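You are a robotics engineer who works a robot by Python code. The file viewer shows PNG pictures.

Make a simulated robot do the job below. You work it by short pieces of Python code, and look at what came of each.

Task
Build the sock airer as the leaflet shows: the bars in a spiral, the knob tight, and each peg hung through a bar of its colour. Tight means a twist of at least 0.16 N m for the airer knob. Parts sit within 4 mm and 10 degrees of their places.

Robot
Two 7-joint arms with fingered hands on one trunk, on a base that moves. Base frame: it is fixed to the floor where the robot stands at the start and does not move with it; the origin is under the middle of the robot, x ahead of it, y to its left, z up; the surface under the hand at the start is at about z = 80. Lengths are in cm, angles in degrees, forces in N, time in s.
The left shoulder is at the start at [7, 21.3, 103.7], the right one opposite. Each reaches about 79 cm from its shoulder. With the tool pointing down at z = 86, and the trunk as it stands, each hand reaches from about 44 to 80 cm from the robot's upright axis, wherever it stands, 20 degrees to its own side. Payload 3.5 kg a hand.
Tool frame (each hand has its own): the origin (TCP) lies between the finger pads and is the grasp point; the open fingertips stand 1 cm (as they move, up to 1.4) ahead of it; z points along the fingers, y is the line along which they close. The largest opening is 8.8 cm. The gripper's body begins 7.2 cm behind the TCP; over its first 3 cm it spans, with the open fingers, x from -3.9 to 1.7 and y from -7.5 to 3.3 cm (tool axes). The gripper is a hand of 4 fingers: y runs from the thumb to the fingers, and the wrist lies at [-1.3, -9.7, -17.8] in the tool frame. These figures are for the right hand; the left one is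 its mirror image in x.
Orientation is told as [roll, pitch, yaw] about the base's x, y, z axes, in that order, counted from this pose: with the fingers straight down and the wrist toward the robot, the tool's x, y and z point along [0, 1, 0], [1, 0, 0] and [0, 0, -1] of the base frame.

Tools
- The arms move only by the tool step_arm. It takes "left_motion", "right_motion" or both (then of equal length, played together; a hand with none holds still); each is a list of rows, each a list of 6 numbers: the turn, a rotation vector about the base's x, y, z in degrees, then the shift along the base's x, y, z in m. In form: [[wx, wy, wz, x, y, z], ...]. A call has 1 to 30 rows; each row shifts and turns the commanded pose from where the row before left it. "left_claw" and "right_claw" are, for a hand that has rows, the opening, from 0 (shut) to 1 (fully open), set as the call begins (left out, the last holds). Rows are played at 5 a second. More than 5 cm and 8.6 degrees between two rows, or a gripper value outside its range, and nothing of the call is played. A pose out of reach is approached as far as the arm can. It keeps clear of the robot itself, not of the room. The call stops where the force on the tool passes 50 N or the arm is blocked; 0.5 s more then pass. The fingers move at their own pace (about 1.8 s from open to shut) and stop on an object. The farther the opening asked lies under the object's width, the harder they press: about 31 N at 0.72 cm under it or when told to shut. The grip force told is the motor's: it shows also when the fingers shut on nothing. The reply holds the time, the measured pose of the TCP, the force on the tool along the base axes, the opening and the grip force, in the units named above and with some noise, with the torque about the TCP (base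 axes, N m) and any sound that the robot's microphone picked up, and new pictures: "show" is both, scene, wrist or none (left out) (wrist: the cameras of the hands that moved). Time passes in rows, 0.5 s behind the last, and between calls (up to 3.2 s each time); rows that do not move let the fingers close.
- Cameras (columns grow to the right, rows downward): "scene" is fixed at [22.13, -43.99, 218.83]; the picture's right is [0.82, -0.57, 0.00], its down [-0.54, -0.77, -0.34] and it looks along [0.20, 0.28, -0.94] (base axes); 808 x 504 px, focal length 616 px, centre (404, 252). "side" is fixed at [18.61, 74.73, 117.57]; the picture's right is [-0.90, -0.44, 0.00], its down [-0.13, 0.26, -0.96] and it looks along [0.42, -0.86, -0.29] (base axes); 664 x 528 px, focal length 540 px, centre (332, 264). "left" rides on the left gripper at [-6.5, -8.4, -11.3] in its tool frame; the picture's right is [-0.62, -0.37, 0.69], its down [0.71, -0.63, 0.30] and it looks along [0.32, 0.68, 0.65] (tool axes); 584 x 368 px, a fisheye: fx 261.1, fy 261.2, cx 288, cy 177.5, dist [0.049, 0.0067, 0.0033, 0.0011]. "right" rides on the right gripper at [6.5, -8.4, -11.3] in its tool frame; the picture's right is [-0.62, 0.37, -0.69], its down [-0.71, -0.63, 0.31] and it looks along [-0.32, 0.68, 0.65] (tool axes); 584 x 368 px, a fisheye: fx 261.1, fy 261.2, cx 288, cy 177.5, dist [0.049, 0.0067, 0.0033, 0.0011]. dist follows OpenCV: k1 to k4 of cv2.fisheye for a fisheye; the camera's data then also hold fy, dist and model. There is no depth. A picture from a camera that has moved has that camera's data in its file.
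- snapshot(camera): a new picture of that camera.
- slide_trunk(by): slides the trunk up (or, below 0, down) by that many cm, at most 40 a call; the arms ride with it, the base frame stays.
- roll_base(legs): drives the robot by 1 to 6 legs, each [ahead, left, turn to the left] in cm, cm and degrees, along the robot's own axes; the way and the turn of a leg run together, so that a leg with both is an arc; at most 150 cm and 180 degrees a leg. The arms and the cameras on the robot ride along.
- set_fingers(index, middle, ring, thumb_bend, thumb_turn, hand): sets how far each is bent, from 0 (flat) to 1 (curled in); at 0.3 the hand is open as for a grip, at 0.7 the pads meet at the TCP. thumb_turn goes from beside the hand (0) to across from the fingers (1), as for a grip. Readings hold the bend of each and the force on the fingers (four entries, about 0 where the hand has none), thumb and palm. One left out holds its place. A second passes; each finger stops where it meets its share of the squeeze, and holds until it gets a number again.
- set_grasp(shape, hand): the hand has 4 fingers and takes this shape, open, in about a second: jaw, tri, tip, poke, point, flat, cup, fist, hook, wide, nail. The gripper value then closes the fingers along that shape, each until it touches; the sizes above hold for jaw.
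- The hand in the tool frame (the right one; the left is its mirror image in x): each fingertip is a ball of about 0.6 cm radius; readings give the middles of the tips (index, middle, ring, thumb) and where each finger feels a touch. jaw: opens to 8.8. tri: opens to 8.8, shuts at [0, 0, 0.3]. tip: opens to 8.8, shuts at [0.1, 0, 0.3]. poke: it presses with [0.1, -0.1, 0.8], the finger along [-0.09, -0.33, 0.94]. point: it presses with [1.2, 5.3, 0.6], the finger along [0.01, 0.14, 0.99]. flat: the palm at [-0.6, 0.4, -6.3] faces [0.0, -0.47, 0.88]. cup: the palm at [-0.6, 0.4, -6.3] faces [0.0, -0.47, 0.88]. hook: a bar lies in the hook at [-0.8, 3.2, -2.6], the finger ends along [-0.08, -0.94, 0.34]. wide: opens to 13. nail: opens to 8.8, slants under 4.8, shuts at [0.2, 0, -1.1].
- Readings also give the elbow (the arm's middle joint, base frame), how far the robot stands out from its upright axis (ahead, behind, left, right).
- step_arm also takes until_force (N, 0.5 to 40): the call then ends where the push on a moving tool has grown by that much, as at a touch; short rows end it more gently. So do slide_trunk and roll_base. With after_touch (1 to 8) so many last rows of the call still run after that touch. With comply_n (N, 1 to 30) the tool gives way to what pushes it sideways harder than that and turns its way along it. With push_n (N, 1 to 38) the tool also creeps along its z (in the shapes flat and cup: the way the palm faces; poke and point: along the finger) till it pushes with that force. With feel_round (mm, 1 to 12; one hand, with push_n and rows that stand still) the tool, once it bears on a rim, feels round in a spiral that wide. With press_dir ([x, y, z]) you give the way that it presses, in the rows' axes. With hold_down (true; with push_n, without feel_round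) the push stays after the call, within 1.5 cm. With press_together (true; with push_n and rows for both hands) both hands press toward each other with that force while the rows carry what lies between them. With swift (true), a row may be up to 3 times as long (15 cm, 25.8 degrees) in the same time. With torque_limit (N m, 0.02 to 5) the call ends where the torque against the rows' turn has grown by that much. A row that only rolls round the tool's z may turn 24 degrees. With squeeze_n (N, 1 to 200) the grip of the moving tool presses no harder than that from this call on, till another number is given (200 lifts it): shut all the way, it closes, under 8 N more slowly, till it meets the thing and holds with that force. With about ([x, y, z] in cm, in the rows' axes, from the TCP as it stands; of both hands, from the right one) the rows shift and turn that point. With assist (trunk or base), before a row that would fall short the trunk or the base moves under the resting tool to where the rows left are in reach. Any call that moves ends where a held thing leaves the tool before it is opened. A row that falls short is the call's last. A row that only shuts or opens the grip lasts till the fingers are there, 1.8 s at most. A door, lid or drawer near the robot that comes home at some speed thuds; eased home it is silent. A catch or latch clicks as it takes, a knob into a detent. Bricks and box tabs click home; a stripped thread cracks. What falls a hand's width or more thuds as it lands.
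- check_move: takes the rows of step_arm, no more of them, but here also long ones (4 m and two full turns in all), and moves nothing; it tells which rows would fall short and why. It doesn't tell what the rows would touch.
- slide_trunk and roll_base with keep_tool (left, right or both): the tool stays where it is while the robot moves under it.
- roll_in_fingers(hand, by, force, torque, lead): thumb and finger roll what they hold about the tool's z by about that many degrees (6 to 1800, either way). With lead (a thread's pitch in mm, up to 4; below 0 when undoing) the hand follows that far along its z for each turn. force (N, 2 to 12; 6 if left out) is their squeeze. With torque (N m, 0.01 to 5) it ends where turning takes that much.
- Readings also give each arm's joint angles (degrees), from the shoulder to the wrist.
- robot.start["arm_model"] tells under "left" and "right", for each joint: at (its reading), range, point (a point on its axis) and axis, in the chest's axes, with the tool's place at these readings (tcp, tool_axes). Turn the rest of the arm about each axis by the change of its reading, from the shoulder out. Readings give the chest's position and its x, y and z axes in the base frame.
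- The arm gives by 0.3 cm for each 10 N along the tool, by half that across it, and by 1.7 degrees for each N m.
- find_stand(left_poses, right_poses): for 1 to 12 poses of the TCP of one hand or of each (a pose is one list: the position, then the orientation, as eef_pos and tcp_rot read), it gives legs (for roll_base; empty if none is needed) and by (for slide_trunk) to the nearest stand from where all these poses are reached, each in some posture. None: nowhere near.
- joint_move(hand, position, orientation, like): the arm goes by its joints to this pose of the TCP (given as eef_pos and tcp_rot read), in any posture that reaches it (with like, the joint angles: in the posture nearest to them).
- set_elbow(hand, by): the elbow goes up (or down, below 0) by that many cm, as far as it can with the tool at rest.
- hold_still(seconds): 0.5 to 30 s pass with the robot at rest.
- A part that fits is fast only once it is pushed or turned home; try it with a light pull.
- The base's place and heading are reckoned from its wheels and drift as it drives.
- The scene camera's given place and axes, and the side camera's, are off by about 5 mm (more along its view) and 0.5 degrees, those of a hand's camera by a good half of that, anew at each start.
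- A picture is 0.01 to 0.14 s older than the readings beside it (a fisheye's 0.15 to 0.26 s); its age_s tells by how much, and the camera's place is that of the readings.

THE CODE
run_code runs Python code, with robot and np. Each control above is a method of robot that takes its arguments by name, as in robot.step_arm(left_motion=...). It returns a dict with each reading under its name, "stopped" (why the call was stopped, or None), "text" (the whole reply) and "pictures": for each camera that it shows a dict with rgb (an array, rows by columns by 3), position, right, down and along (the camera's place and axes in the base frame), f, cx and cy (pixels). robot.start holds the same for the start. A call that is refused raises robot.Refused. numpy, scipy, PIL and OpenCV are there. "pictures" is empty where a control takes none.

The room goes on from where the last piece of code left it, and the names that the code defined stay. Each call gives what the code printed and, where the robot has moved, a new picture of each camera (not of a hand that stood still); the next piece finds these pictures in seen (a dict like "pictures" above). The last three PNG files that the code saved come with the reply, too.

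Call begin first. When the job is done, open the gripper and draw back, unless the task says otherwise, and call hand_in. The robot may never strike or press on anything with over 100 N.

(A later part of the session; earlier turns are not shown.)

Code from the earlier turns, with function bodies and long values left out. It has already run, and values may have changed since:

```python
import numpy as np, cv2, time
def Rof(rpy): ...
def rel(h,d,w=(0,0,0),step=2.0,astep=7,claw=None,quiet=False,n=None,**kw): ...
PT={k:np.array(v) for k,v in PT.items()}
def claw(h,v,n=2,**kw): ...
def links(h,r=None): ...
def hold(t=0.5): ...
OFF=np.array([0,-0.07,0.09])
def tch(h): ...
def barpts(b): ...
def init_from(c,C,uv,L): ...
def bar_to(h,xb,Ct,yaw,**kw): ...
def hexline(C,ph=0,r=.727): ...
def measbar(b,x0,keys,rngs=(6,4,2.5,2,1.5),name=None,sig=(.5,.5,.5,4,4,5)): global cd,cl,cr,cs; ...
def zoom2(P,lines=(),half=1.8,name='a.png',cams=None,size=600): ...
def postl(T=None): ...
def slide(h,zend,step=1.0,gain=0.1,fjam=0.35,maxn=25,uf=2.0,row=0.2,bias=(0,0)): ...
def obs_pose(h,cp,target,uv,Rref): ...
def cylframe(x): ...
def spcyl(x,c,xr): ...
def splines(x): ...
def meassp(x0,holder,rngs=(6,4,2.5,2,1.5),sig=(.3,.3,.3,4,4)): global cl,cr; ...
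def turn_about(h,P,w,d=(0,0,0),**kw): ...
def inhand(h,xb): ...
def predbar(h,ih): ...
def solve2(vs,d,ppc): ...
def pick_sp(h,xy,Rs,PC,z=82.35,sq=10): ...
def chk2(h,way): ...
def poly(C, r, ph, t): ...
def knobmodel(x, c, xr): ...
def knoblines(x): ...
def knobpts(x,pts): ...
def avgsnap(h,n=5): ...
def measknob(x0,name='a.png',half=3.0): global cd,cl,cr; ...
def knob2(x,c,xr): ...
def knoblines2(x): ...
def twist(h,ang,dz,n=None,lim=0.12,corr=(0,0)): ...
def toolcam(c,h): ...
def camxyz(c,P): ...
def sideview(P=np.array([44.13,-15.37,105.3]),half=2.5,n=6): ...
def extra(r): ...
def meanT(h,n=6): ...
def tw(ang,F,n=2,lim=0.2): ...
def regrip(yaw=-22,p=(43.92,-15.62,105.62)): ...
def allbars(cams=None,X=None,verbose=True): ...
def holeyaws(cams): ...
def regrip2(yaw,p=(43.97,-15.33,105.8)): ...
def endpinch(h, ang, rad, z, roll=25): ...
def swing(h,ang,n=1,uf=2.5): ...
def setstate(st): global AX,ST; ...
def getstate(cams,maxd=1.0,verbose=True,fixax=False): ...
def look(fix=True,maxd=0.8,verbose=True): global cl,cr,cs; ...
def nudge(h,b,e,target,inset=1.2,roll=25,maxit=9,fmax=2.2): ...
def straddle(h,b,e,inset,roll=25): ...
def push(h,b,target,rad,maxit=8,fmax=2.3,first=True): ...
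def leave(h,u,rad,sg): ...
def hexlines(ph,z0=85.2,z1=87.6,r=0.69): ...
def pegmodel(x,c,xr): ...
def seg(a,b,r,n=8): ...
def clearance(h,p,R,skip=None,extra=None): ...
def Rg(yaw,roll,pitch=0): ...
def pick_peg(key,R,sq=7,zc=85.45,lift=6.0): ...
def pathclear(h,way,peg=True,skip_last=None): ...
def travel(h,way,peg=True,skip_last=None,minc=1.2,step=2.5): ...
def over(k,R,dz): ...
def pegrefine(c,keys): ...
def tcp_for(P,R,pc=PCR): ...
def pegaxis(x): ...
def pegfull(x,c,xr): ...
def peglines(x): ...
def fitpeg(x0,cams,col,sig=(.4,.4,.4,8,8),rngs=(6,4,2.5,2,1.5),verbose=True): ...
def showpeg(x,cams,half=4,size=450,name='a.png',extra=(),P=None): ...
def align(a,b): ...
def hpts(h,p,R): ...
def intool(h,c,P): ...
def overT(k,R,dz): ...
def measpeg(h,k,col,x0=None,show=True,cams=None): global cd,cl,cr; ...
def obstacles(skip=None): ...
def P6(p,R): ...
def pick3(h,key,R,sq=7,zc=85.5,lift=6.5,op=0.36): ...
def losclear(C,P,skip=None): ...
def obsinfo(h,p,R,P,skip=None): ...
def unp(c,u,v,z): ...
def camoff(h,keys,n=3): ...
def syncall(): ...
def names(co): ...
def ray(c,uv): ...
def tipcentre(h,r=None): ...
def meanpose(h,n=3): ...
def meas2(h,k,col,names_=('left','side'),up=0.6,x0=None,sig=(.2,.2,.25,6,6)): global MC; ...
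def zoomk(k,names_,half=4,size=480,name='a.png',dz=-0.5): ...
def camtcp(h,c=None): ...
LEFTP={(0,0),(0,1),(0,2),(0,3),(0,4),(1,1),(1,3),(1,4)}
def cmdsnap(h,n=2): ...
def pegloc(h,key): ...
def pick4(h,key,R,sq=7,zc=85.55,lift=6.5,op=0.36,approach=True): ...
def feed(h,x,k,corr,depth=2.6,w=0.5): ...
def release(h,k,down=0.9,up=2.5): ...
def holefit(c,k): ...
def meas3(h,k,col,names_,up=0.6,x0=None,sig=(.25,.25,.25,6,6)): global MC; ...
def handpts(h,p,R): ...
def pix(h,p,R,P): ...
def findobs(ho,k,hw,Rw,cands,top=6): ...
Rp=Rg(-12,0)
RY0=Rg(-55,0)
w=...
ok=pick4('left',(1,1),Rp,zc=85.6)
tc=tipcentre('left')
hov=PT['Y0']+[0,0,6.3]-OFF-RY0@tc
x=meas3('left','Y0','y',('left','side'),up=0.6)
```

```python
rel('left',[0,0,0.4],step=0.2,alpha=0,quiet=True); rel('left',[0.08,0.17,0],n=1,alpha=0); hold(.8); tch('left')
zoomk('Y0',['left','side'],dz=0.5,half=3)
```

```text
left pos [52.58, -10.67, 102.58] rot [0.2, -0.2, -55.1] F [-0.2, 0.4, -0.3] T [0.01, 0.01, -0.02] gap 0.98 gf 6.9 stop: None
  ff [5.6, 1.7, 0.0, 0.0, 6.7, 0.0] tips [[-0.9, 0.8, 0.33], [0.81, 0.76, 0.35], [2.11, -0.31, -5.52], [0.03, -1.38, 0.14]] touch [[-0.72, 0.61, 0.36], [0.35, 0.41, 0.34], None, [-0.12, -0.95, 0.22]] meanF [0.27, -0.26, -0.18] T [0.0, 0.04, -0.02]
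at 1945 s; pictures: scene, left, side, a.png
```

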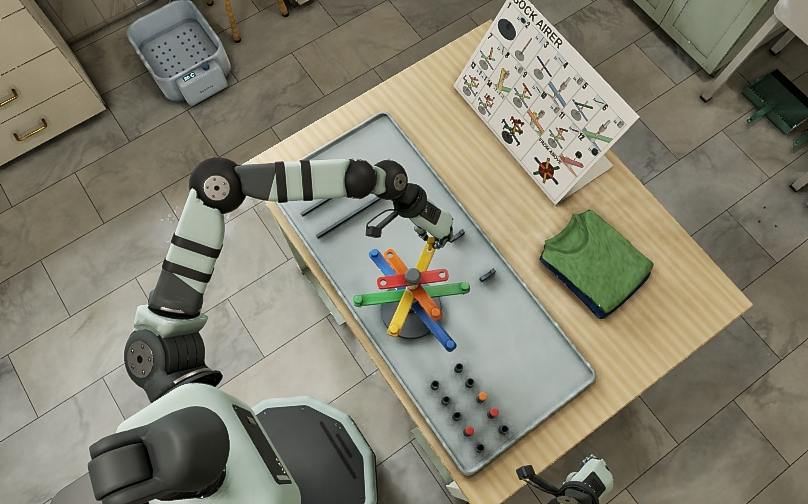

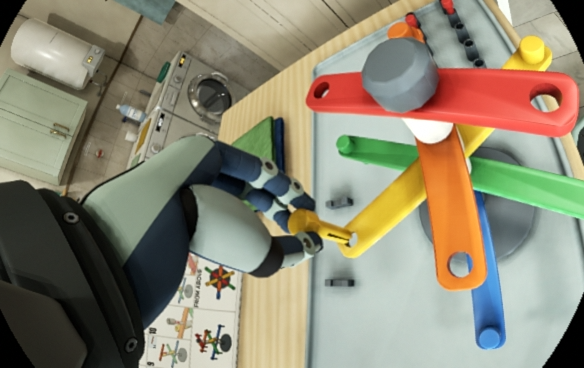

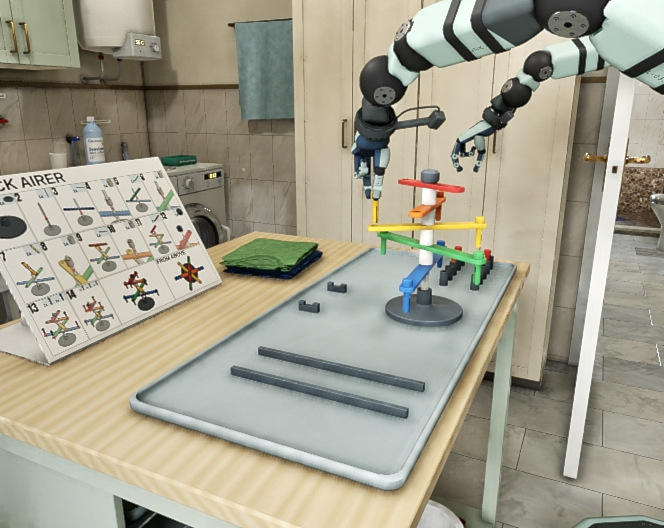

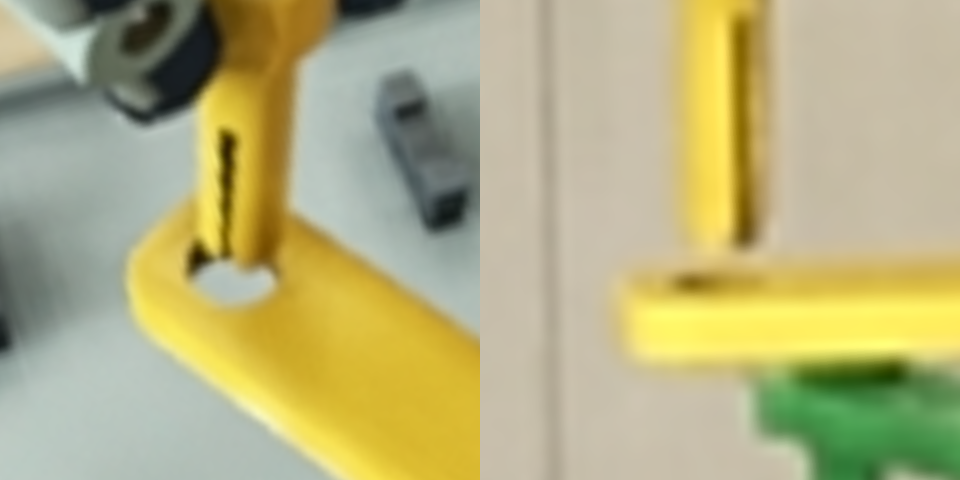

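```python
r=rel('left',[0.03,0.08,-0.7],step=0.18,until_force=2,alpha=0)
if not r['stopped']: r=rel('left',[0.0,0.08,-2.3],step=0.22,until_force=2,alpha=0)
tch('left'); hold(.5); zoomk('Y0',['left','side'],dz=0.5)
```

```text
left pos [52.69, -10.52, 101.85] rot [0.2, -0.2, -55.1] F [0.4, 1.0, 0.3] T [-0.01, -0.04, -0.01] gap 0.98 gf 7.1 stop: None
left pos [52.53, -10.39, 99.55] rot [0.1, -0.2, -55.1] F [-0.1, 0.4, 0.3] T [0.02, -0.01, -0.02] gap 0.63 gf 6.7 stop: None
  ff [6.3, 1.6, 0.0, 0.0, 6.9, 0.0] tips [[-0.75, 0.87, 0.41], [0.81, 0.73, 0.39], [2.11, -0.31, -5.52], [-0.07, -1.39, 0.3]] touch [[-0.57, 0.62, 0.38], [0.5, 0.37, 0.4], None, [-0.06, -0.89, 0.32]] meanF None T [0.02, -0.01, -0.02]
at 1949 s; pictures: scene, left, side, a.png
```

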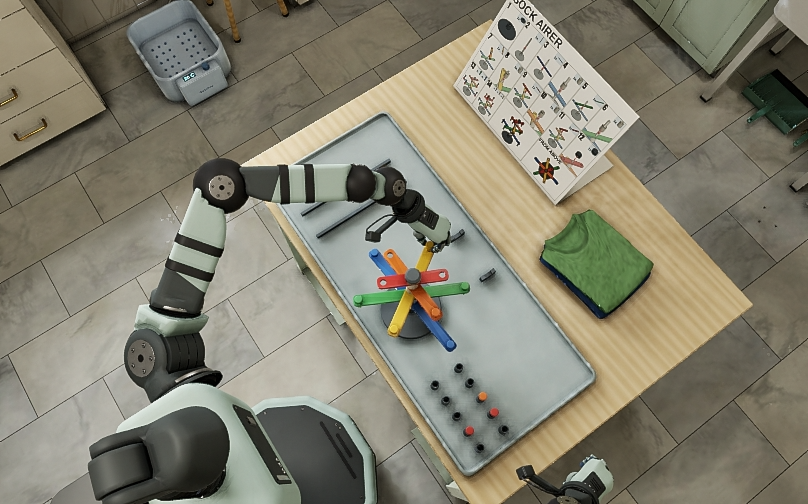

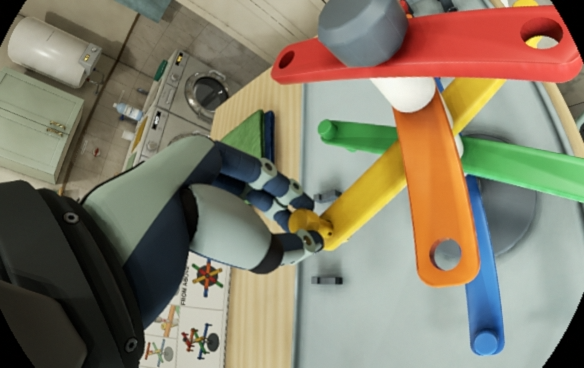

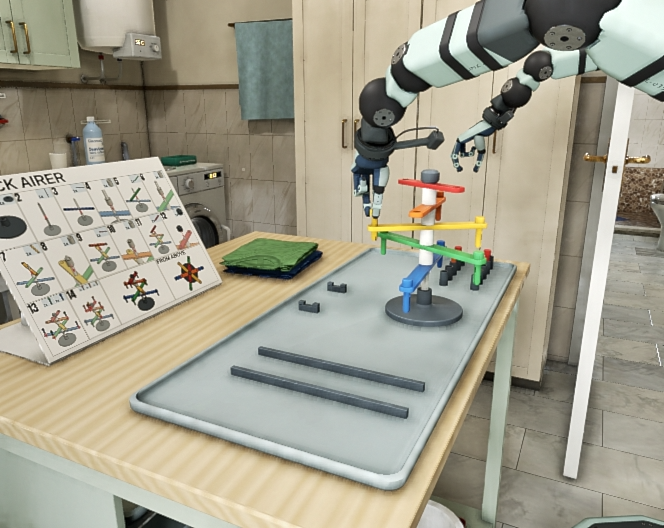

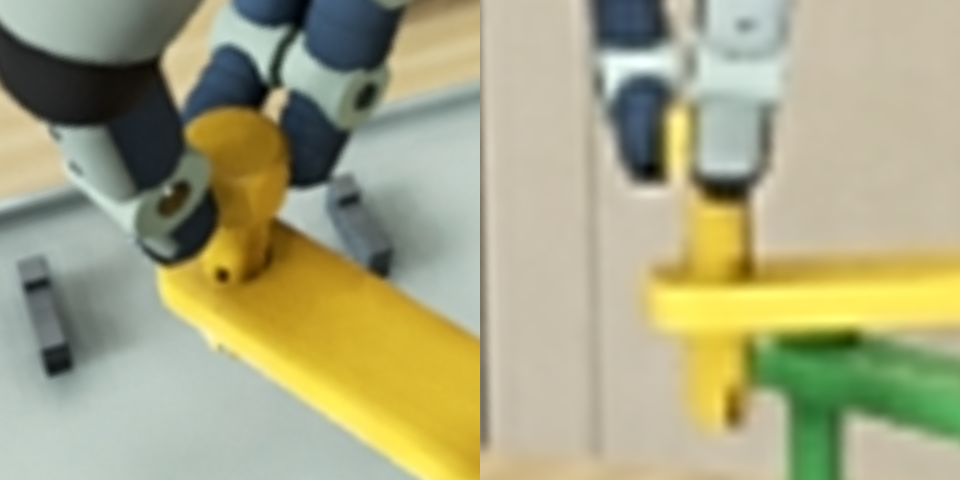

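```python
release('left','Y0',down=0.9)
travel('left',[(np.array([55,-9,106.]),RY0)],peg=False,skip_last='y'); hold(1)
zoomk('Y0',['left','side']); look()
Rp=Rg(-12,0); RO0=Rg(-22,0); P0=np.array([45.27,-40.83,85.7])
w=[(np.array([54,-12,113.]),RY0),(np.array([52,-26,113.]),Rg(-45,0)),(np.array([46,-40,110.]),Rg(-25,0)),(P0+[0,0,7],Rp),(P0,Rp),(P0+[0,0,6.5],Rp),(np.array([46.5,-37,111.]),Rg(-20,0)),(np.array([50,-21,115.]),Rg(-25,0)),(np.array([48,-8,114.5]),RO0),(overT('O0',RO0,9)+[0,0.5,0],RO0),(overT('O0',RO0,6.2),RO0),(overT('O0',RO0,1.2),RO0)]
print(pathclear('left',w,True,'o'),chk2('left',w))
```

```text
ff [0.1, 0.0, 0.1, 0.0, 0.1, 0.0] tips [[-0.68, 1.95, 0.32], [0.76, 1.94, 0.45], [2.06, -0.54, -4.73], [-0.02, -2.01, 0.31]] touch None meanF [0.13, -0.08, -0.09] T [0.02, 0.0, 0.04]
clear [1.9] every row is in reach
{'x': 44.42, 'y0': -15.65, 'b': 93.75, 'g': -27.54, 'y': 32.73, 'o': 91.9, 'r': -26.67} n {'b': 0, 'g': 0, 'y': 0, 'o': 2, 'r': 2} maxres 0.1
[3.1, 3.8, 7.1, 9.9, 7.4, 7.4, 9.6, 5.4, 4.0, 3.8, 1.0, 3.6] every row is in reach
at 1956 s; pictures: scene, left, side, a.png
```

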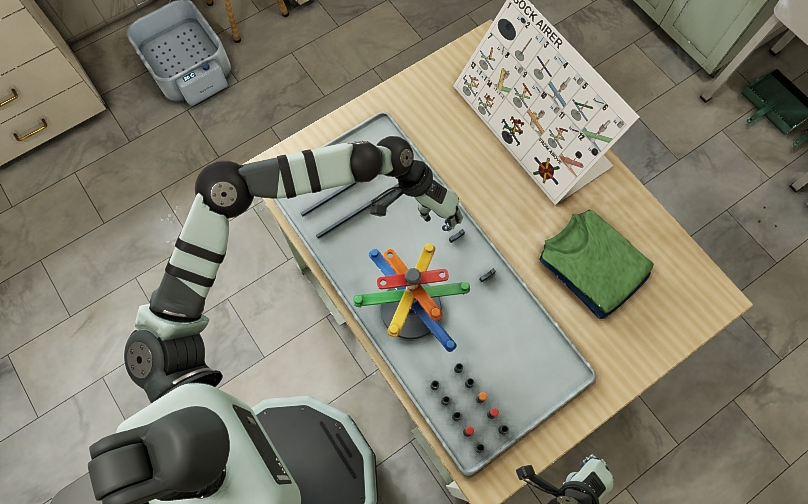

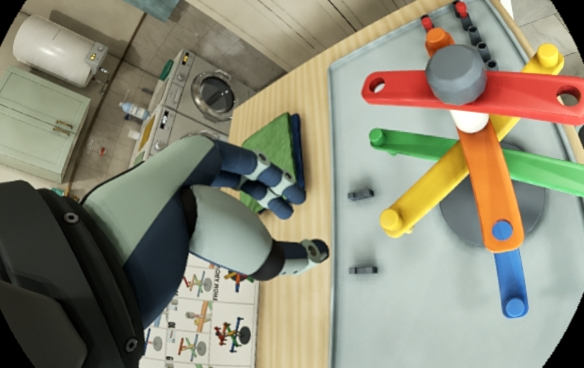

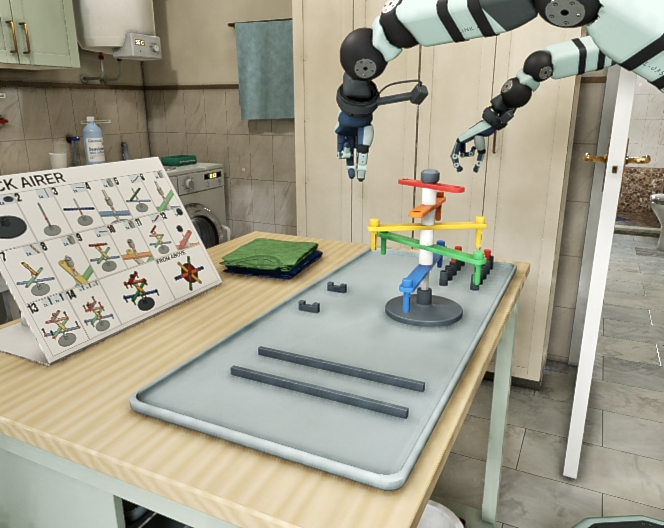

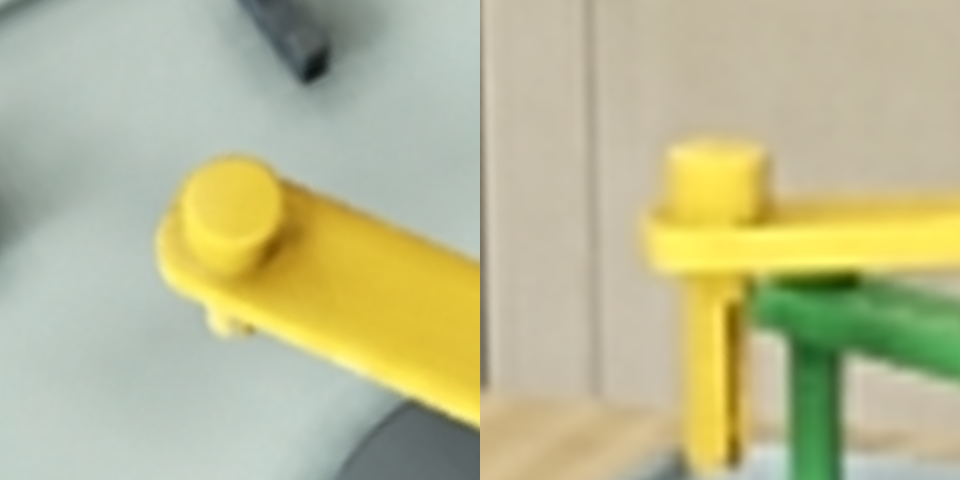

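```python
travel('left',w[:4],peg=False,step=3.5); links('left')
ok=pick4('left',(0,2),Rp,zc=85.6); print(ok)
```

```text
clear [6.9, 7.5, 8.9, 9.9] every row is in reach
left q [113.9, -17.4, 59.3, 76.5, 54.2, 6.2, -4.5] elbow [ 25.8 -17.4 125.7] j5 [ 32.2 -36.9 116.8] j6 [ 35.8 -37.7 110.6] j7 [ 39.  -38.3 106.2] tcp [ 45.  -40.8  92.8]
clear [9.8, 7.3]
pegs used 3 hand is off by [-0.15 -0.    0.14] peg [ 45.28 -40.83  86.06   0.8    1.07] nominal [ 45.27 -40.83]
move [ 0.17  0.04 -2.55]
at [45.57, -40.61, 85.86] [ 45.53 -40.68  85.75] want [ 45.33 -40.75  85.8 ]
  ff [0.5, 0.8, 0.0, 0.0, 1.3, 0.1] tips [[-0.75, 1.25, 0.32], [0.79, 0.79, 0.21], [2.06, -0.54, -4.73], [-0.06, -1.42, 0.18]] touch [[-0.57, 0.79, 0.32], [0.4, 0.4, 0.35], None, [-0.06, -0.81, 0.24]] meanF [-0.34, -0.05, 0.03] T [0.02, 0.0, -0.02]
gap 1.21 [-0.3  -0.06  0.24]
  ff [0.5, 0.8, 0.0, 0.0, 1.3, 0.1] tips [[-0.75, 1.25, 0.32], [0.79, 0.79, 0.21], [2.06, -0.54, -4.73], [-0.06, -1.42, 0.18]] touch [[-0.57, 0.79, 0.32], [0.4, 0.4, 0.35], None, [-0.06, -0.81, 0.24]] meanF [-0.34, -0.05, 0.03] T [0.02, 0.0, -0.02]
gap 1.21
False
at 1971 s; pictures: scene, left, side, b.png
```

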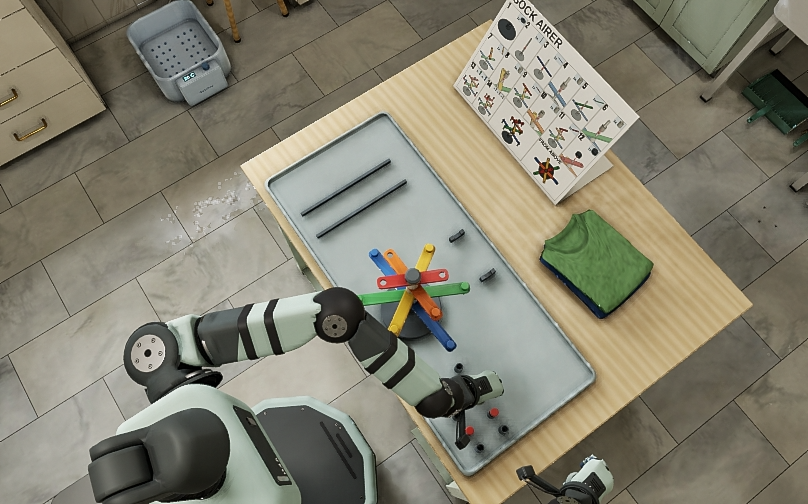

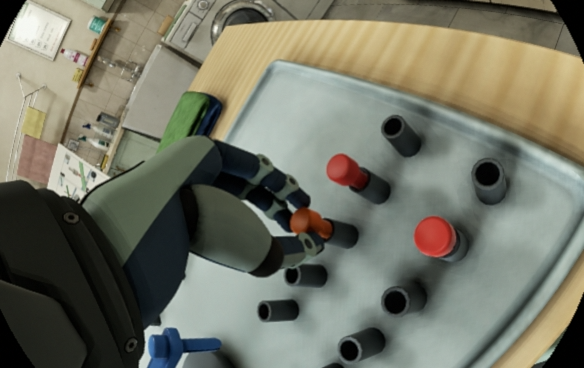

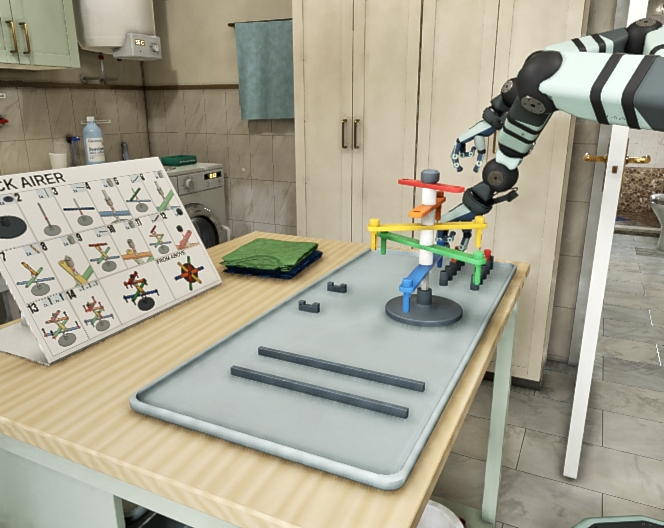

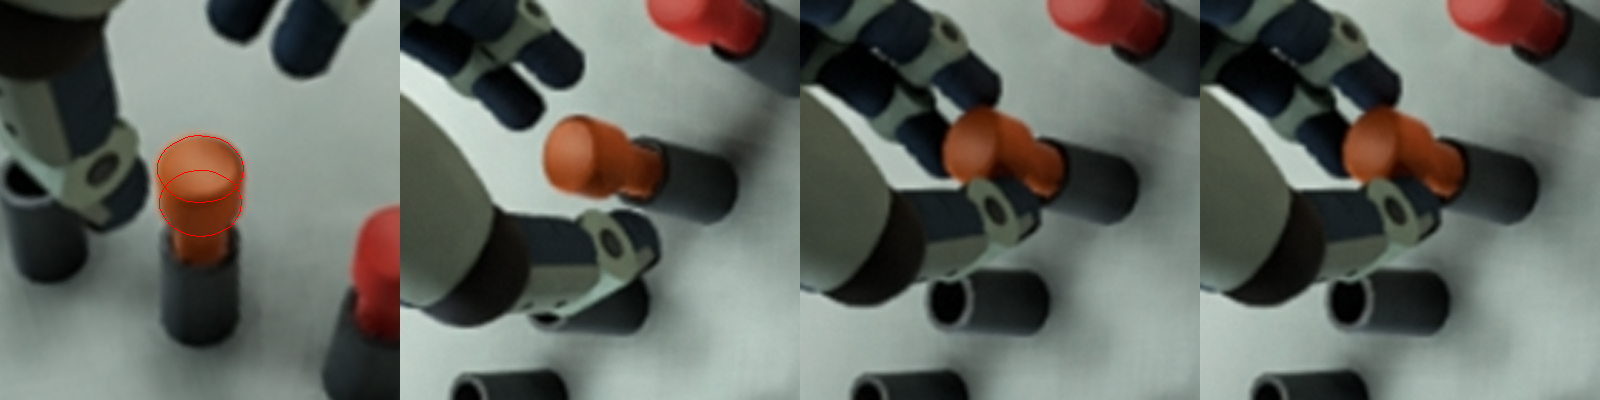

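```python
def regrip_lift(h,key,R,shift,sq=7,lift=6.5):
    if shift is not None:
        claw(h,0.3,2,alpha=0); rel(h,R@np.array(shift),n=1,alpha=0,quiet=True); hold(.6)
    r=claw(h,0.0,n=3,squeeze_n=sq,alpha=0); tch(h); tc=tipcentre(h); print('gap',r[h+'_finger_gap'],tc.round(2))
    ff=r[h+'_finger forces']; ok=min(ff[0],ff[1])>1.0 and ff[4]>2.5 and r[h+'_finger_gap']>0.6 and abs(tc[0])<0.2
    if ok:
        r=rel(h,[0,0,4.0],step=0.6,until_force=3.5,alpha=0,quiet=True)
        if r['stopped']: print('STOP',r['stopped']); return False
        r=rel(h,[0,0,lift-4.0],step=1.3,quiet=True); tch(h); LEFTP.discard(key)
    return ok
ok=regrip_lift('left',(0,2),Rp,[-0.22,-0.03,0.08]); print(ok)
```

```text
ff [2.4, 3.5, 0.1, 0.0, 4.9, 0.0] tips [[-0.65, 1.03, 0.46], [0.67, 1.14, 0.26], [2.11, -0.63, -5.15], [-0.03, -1.22, 0.31]] touch [[-0.46, 0.66, 0.44], [0.53, 0.81, 0.27], None, [0.01, -0.84, 0.3]] meanF [-0.02, -0.03, -0.01] T [0.01, -0.04, 0.03]
gap 0.95 [0.1  0.03 0.34]
  ff [1.9, 3.5, 0.0, 0.0, 4.8, 0.0] tips [[-0.87, 0.94, 0.36], [0.67, 1.14, 0.26], [2.1, -0.45, -5.37], [-0.03, -1.22, 0.31]] touch [[-0.39, 0.65, 0.34], [0.54, 0.82, 0.31], None, [0.04, -0.76, 0.34]] meanF None T [0.01, -0.01, -0.01]
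True
at 1978 s; pictures: scene, left, side
```

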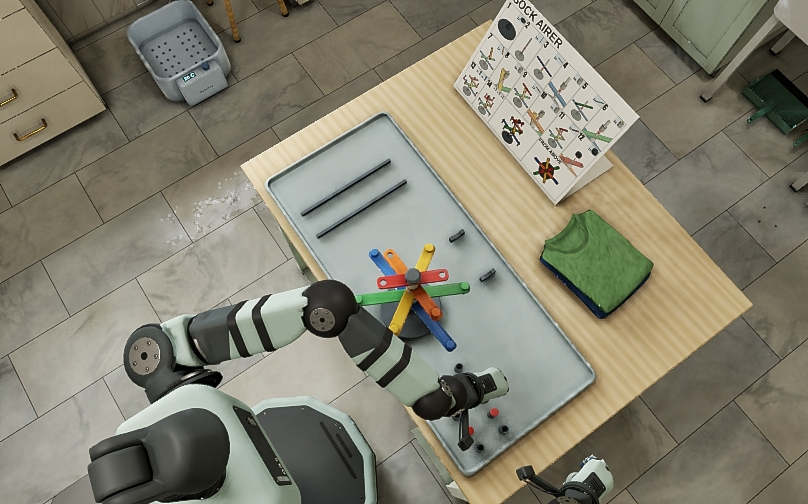

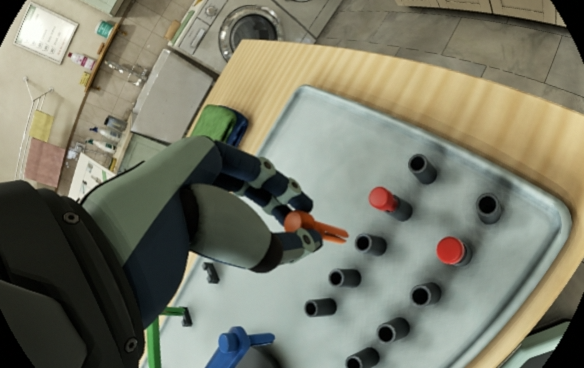

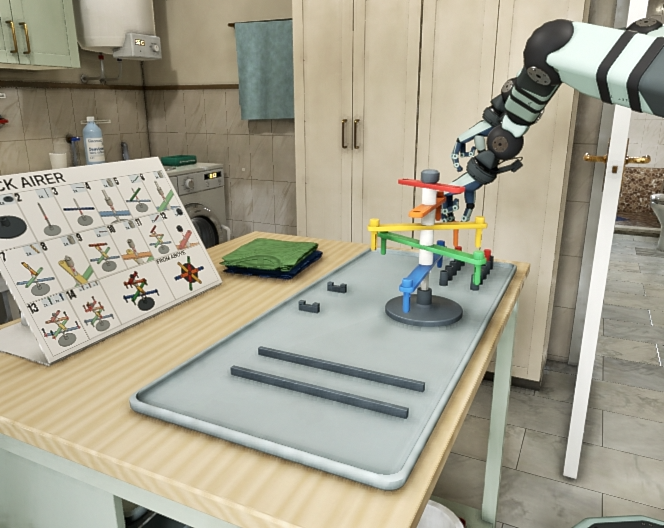

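```python
tc=np.array([0.07,0.01,0.32])
hov=PT['O0']+[0,0,6.3]-OFF-RO0@tc
travel('left',w[6:10]+[(hov,RO0)],peg=True,skip_last='o',minc=0.9,step=4)
hold(1.0); tch('left')
x=meas3('left','O0','o',('left','side'),up=0.58)
```

```text
clear [9.6, 5.4, 4.0, 3.8, 3.8] every row is in reach
  ff [2.7, 3.4, 0.0, 0.0, 4.9, 0.0] tips [[-0.79, 1.0, 0.3], [0.75, 1.11, 0.4], [2.07, -0.44, -5.42], [-0.02, -1.2, 0.22]] touch [[-0.37, 0.76, 0.29], [0.55, 0.82, 0.27], None, [-0.05, -0.8, 0.32]] meanF [-0.15, 0.08, 0.1] T [-0.01, -0.01, 0.0]
  hole left [-0.05  0.04  0.59] 22
guess [ 44.18  -8.11 107.63   0.     0.  ] tc [0.05 0.06 0.31]
peg top [ 44.2   -8.03 107.68] axis [-0.022  0.039  0.999] tip [ 44.32  -8.24 102.28] [(28, 0.3), (31, 0.32)]
  tip-hole [ 0.15 -0.19  1.53] tilt [-1.2  2.2]
at 1987 s; pictures: scene, left, side, a.png
```

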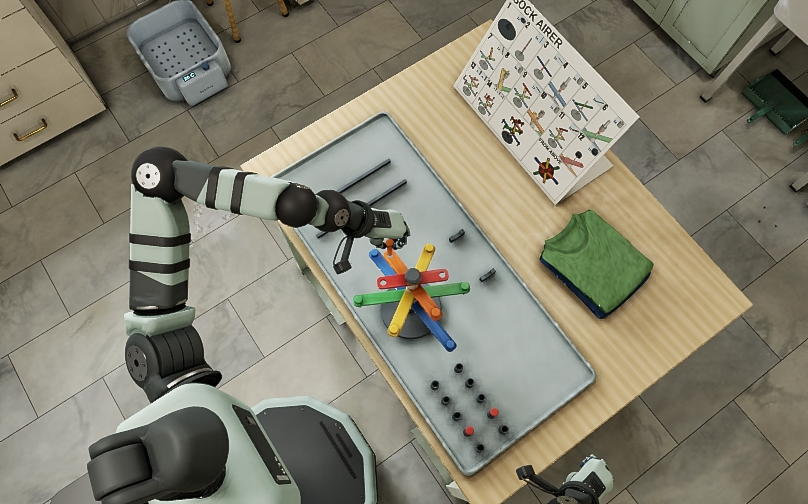

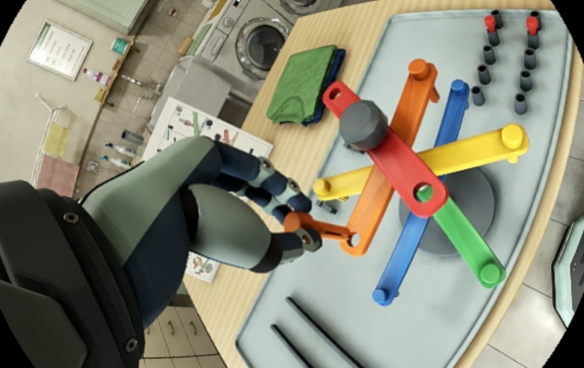

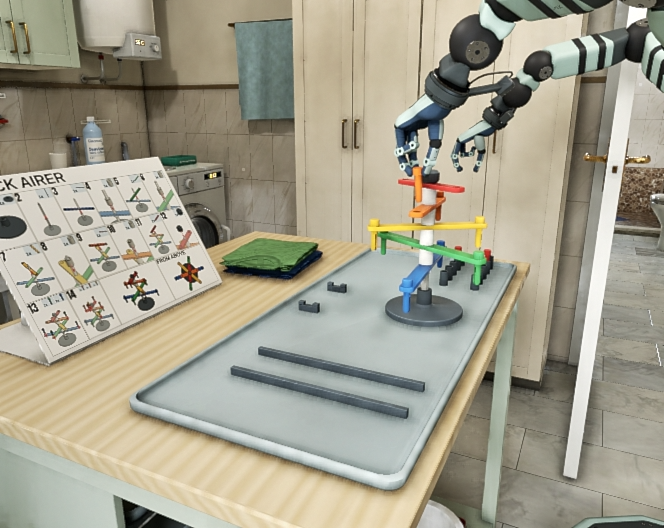

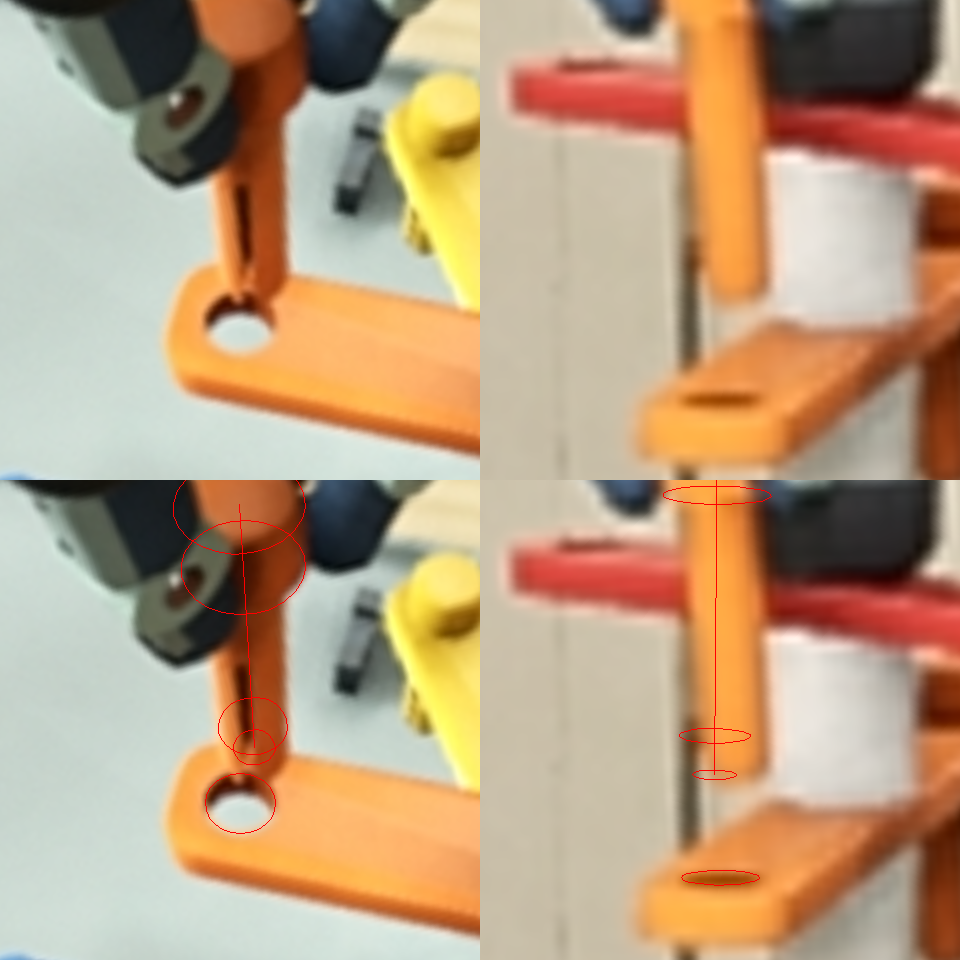

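```python
r=rel('left',[0.14,0.22,-1.05],step=0.35,until_force=2,alpha=0); hold(.8); tch('left')
zoomk('O0',['left','side'],dz=0.5,half=3)
```

```text
left pos [44.31, -7.76, 106.28] rot [0.0, 0.0, -22.2] F [-0.3, 0.0, -0.1] T [0.01, 0.02, 0.0] gap 0.92 gf 4.7 stop: None
  ff [2.2, 4.2, 0.1, 0.0, 5.1, 0.0] tips [[-0.7, 0.96, 0.28], [0.75, 1.11, 0.4], [2.07, -0.44, -5.42], [-0.01, -1.19, 0.32]] touch [[-0.42, 0.7, 0.26], [0.49, 0.79, 0.29], None, [0.04, -0.7, 0.29]] meanF [-0.05, 0.06, -0.26] T [-0.03, -0.03, 0.03]
at 1989 s; pictures: scene, left, side, a.png
```

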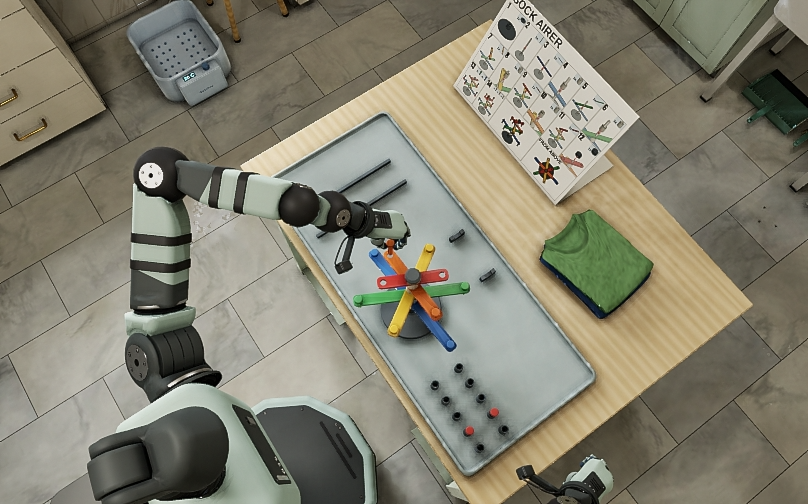

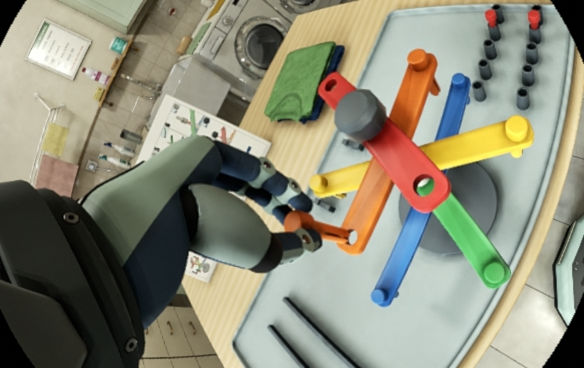

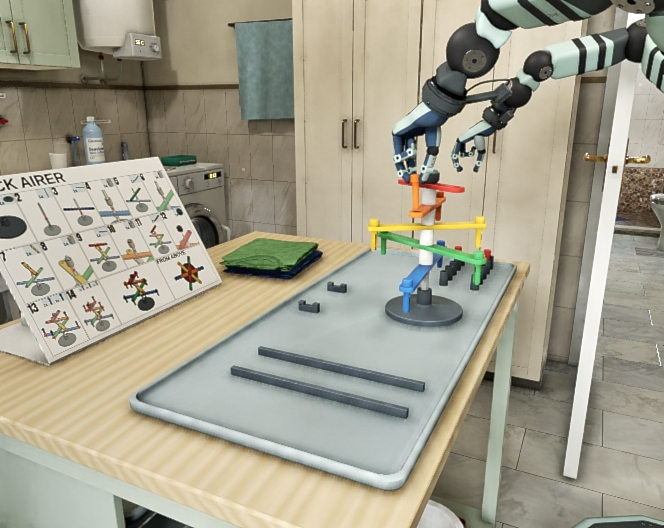

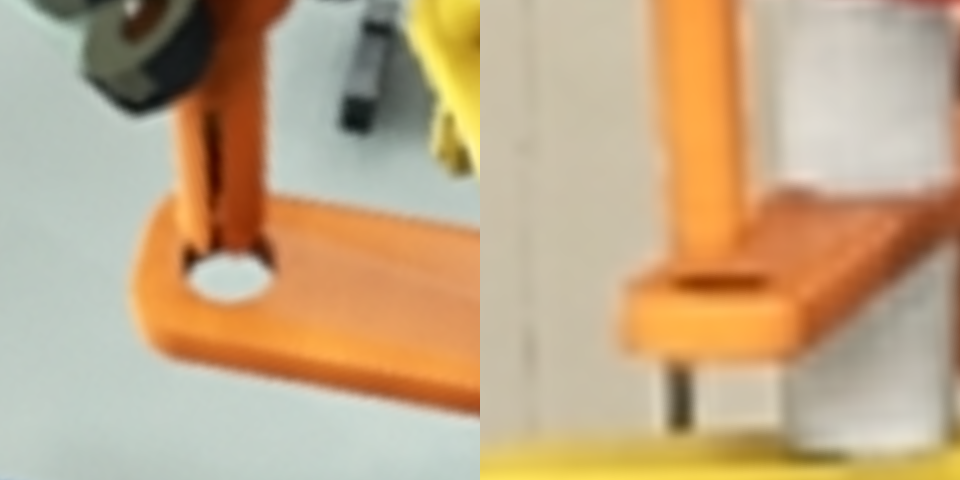

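```python
r=rel('left',[-0.07,-0.09,0],n=1,alpha=0,quiet=True); hold(.6)
zoomk('O0',['left','side'],dz=0.5,half=3,name='b.png')
r=rel('left',[-0.02,-0.02,-0.9],step=0.18,until_force=2,alpha=0)
if not r['stopped']: r=rel('left',[-0.04,-0.05,-2.1],step=0.22,until_force=2,alpha=0)
tch('left'); hold(.5); zoomk('O0',['left','side'],dz=0.5)
```

```text
left pos [44.23, -7.89, 105.46] rot [0.1, 0.0, -22.1] F [-0.2, 0.5, -0.5] T [-0.03, -0.01, 0.03] gap 1.07 gf 6.6 stop: None
left pos [44.14, -7.94, 103.25] rot [0.1, 0.0, -22.1] F [-0.6, -0.4, -0.5] T [0.02, 0.0, 0.01] gap 1.15 gf 7.9 stop: None
  ff [1.9, 4.9, 0.0, 0.0, 6.3, 0.1] tips [[-0.82, 1.0, 0.15], [0.81, 1.13, 0.31], [2.08, -0.27, -5.45], [0.0, -1.14, 0.28]] touch [[-0.43, 0.53, 0.23], [0.61, 0.8, 0.31], None, [-0.06, -0.76, 0.17]] meanF None T [0.02, 0.0, 0.01]
at 1995 s; pictures: scene, left, side, b.png, a.png
```

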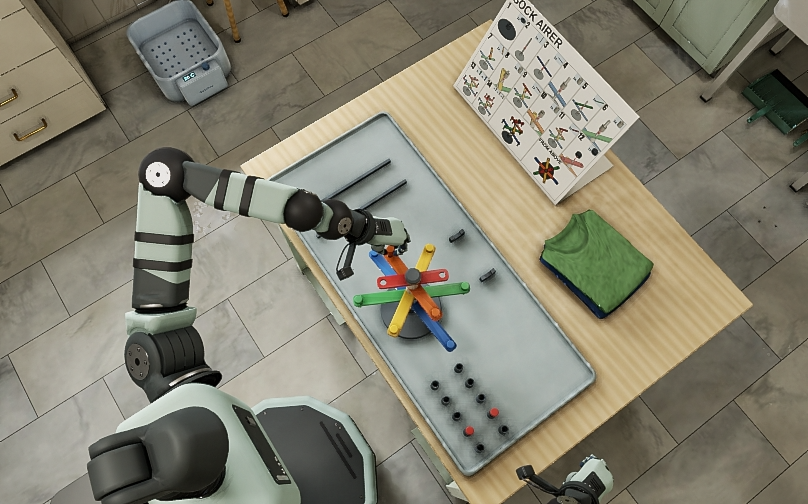

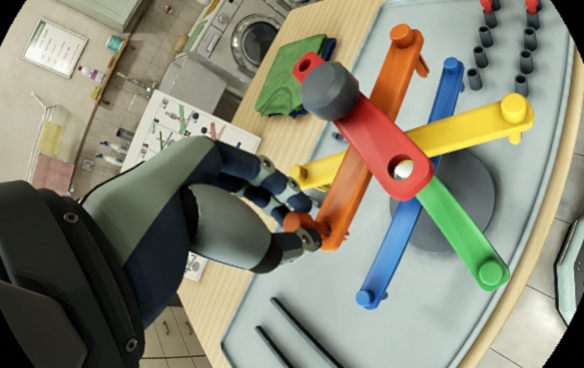

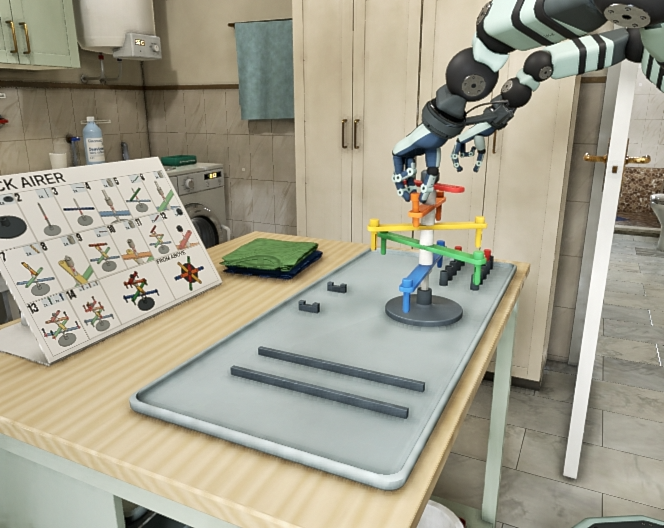

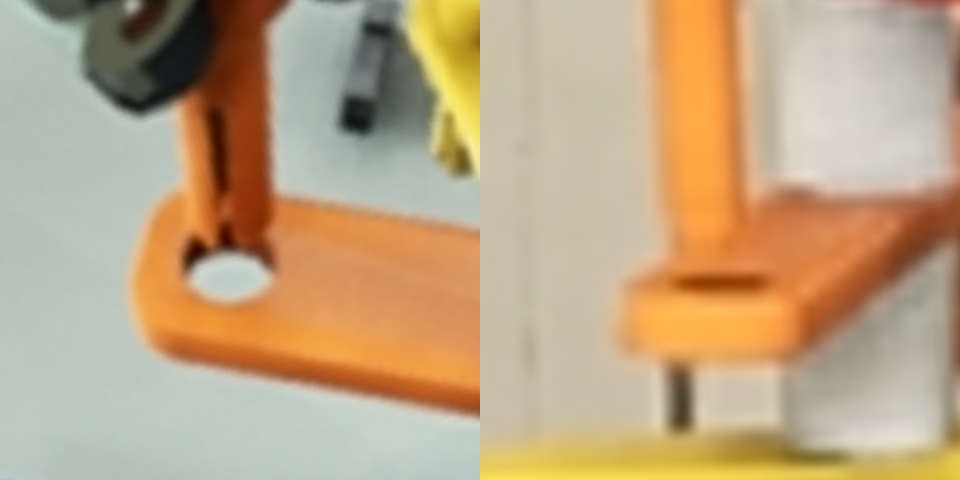

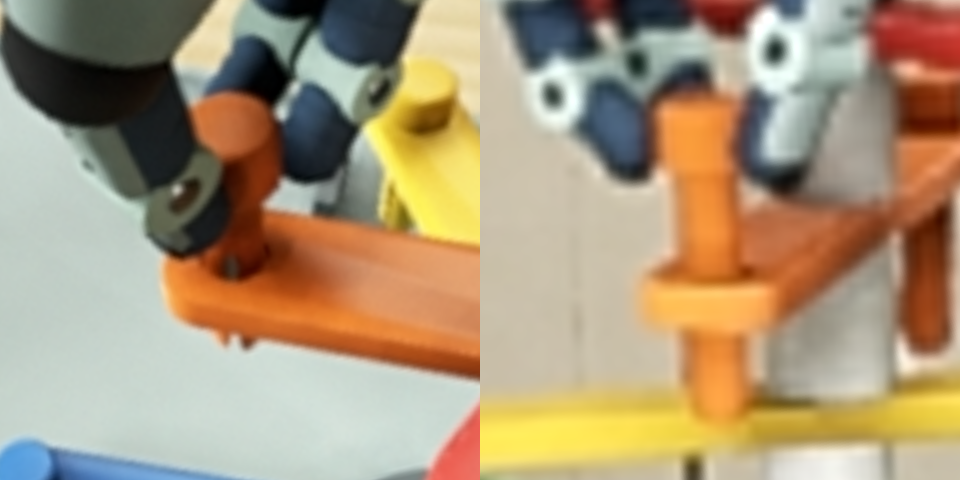

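```python
release('left','O0',down=1.0)
travel('left',[(np.array([44.5,-4,109.]),RO0)],peg=False,skip_last='o'); hold(1)
zoomk('O0',['left','side']); look()
travel('left',[(np.array([52,2,112.]),Rg(-50,0))],peg=False,step=3)
for k,P0,yaws in (('R0',np.array([45.29,-44.83,85.7]),(45,55)),('R2',np.array([38.82,-44.82,85.7]),(55,65))):
    for ya in yaws:
        RR=Rg(ya,0); Rp=Rg(5,0)
        w=[(P0+[0,0,7],Rp),(P0,Rp),(P0+[0,0,6.5],Rp),(np.r_[P0[0]+2,-36,112.],Rg(30,0)),(overT(k,RR,9.5)+([2,-4,0] if k=='R0' else [-3,-4,0]),RR),(overT(k,RR,6.2),RR),(overT(k,RR,1.2),RR)]
        print(k,ya,pathclear('right',w,True,'r'),chk2('right',w)[:200])
```

```text
ff [0.1, 0.0, 0.1, 0.0, 0.0, 0.0] tips [[-0.79, 1.95, 0.37], [0.82, 1.85, 0.35], [2.14, -0.61, -4.69], [0.06, -2.0, 0.38]] touch None meanF [-0.2, -0.43, 0.33] T [0.04, -0.02, 0.01]
clear [2.0] every row is in reach
{'x': 44.46, 'y0': -15.63, 'b': 93.75, 'g': -27.54, 'y': 32.73, 'o': 91.9, 'r': -26.81} n {'b': 0, 'g': 0, 'y': 0, 'o': 0, 'r': 3} maxres 0.6
clear [6.3] every row is in reach
R0 45 [13.6, 12.5, 12.5, 12.0, 5.2, 1.0, 2.6] every row is in reach
R0 55 [13.6, 12.5, 12.5, 12.0, 5.2, 1.0, 3.2] every row is in reach
R2 55 [13.8, 13.2, 13.2, 12.9, 5.6, 1.0, 2.6] every row is in reach
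R2 65 [13.8, 13.2, 13.2, 12.9, 5.6, 1.0, 3.0] every row is in reach
at 2004 s; pictures: scene, left, side, a.png
```

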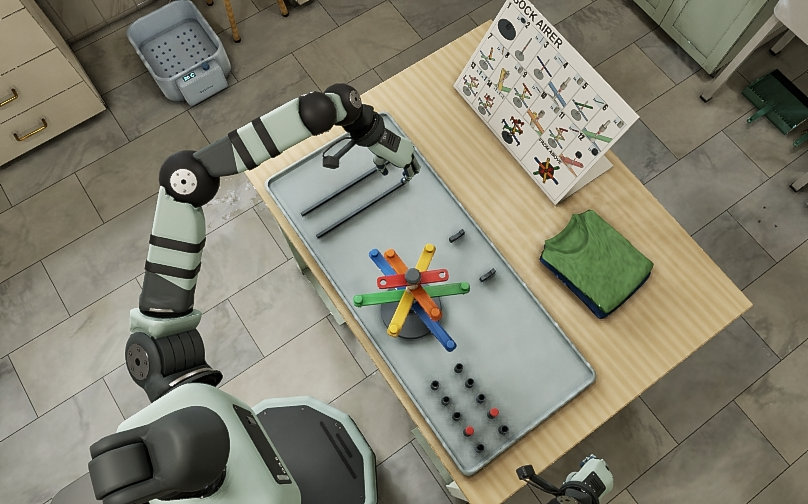

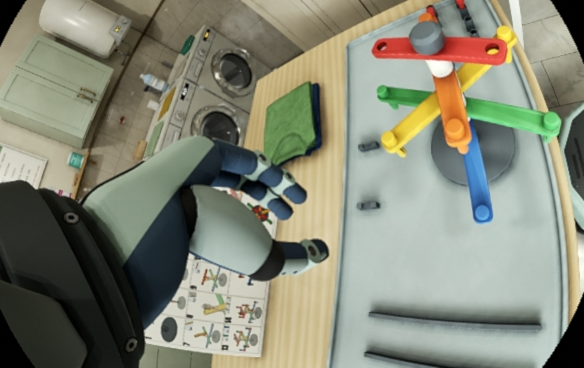

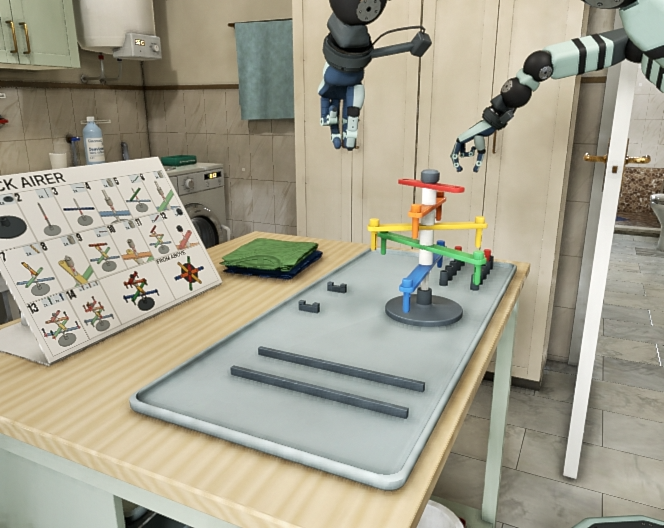

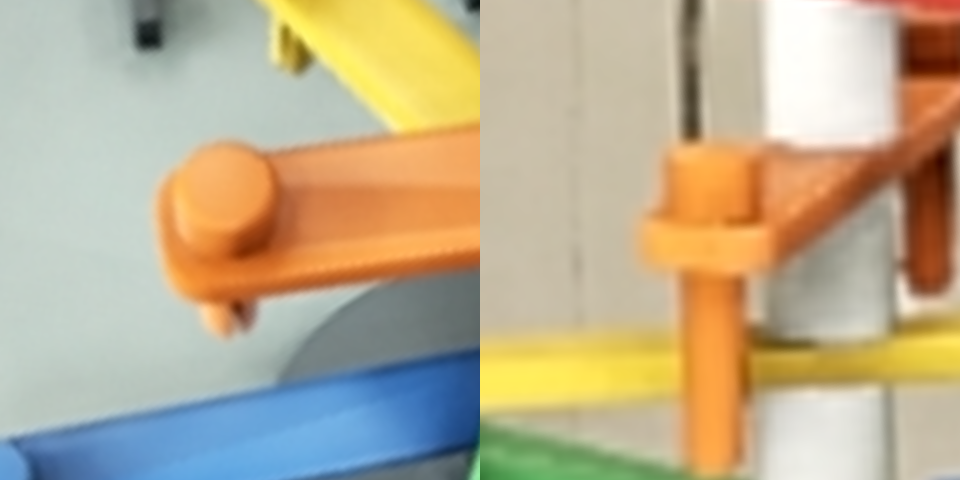

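```python
for p,R in [((54,-2,106),Rg(-60,10)),((54,-2,104),Rg(-60,15)),((53,0,104),Rg(-65,10)),((54,0,106),Rg(-70,15))]:
    p=np.array(p,float); print(p,[pix('left',p,R,PT[k]+[0,0,dz])[0].round() for k in('R0','R2') for dz in (0,5)],pix('left',p,R,PT['R0'])[1].round(1),round(clearance('left',p,R),1))
```

```text
[ 54.  -2. 106.] [array([329.,  16.]), array([281., -17.]), array([469., -39.]), array([ 425., -110.])] [ 42.6   1.1 116. ] 8.5
[ 54.  -2. 104.] [array([301.,  -3.]), array([242., -31.]), array([439., -87.]), array([ 368., -165.])] [ 41.8   0.7 113.2] 7.0
[ 53.   0. 104.] [array([289.,  11.]), array([241., -17.]), array([402., -61.]), array([ 346., -120.])] [ 41.9   4.1 114. ] 8.4
[ 54.   0. 106.] [array([294.,  18.]), array([246.,  -3.]), array([396., -61.]), array([ 340., -110.])] [ 42.5   4.7 115.2] 9.7
at 2004 s; pictures: none, as the robot has not moved
```

```python
for p,R in [((50,-2,106),Rof([-15,0,-60])),((50,0,106),Rof([-20,0,-60])),((50,0,104),Rof([-25,0,-60])),((50,2,106),Rof([-25,0,-65]))]:
    p=np.array(p,float); print(p,[pix('left',p,R,PT[k]+[0,0,dz])[0].round() for k in('R0','R2') for dz in (0,5)],pix('left',p,R,PT['R0'])[1].round(1),round(clearance('left',p,R),1),chk2('left',[(p,R)])[:50])
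```

```text
[ 50.  -2. 106.] [array([317.,  73.]), array([292.,  33.]), array([438.,  71.]), array([427.,  14.])] [ 42.9   3.6 118.6] 6.8 every row is in reach
[ 50.   0. 106.] [array([319.,  69.]), array([300.,  29.]), array([431.,  71.]), array([424.,  17.])] [ 43.9   6.2 118.8] 7.8 every row is in reach
[ 50.   0. 104.] [array([315.,  60.]), array([299.,  17.]), array([430.,  65.]), array([427.,   8.])] [ 44.8   6.7 117. ] 6.9 every row is in reach
[ 50.   2. 106.] [array([306.,  70.]), array([291.,  32.]), array([409.,  70.]), array([403.,  22.])] [ 45.4   9.1 119. ] 9.0 left hand would fall short: row 2 (row 2: the arm
at 2004 s; pictures: scene, side
```

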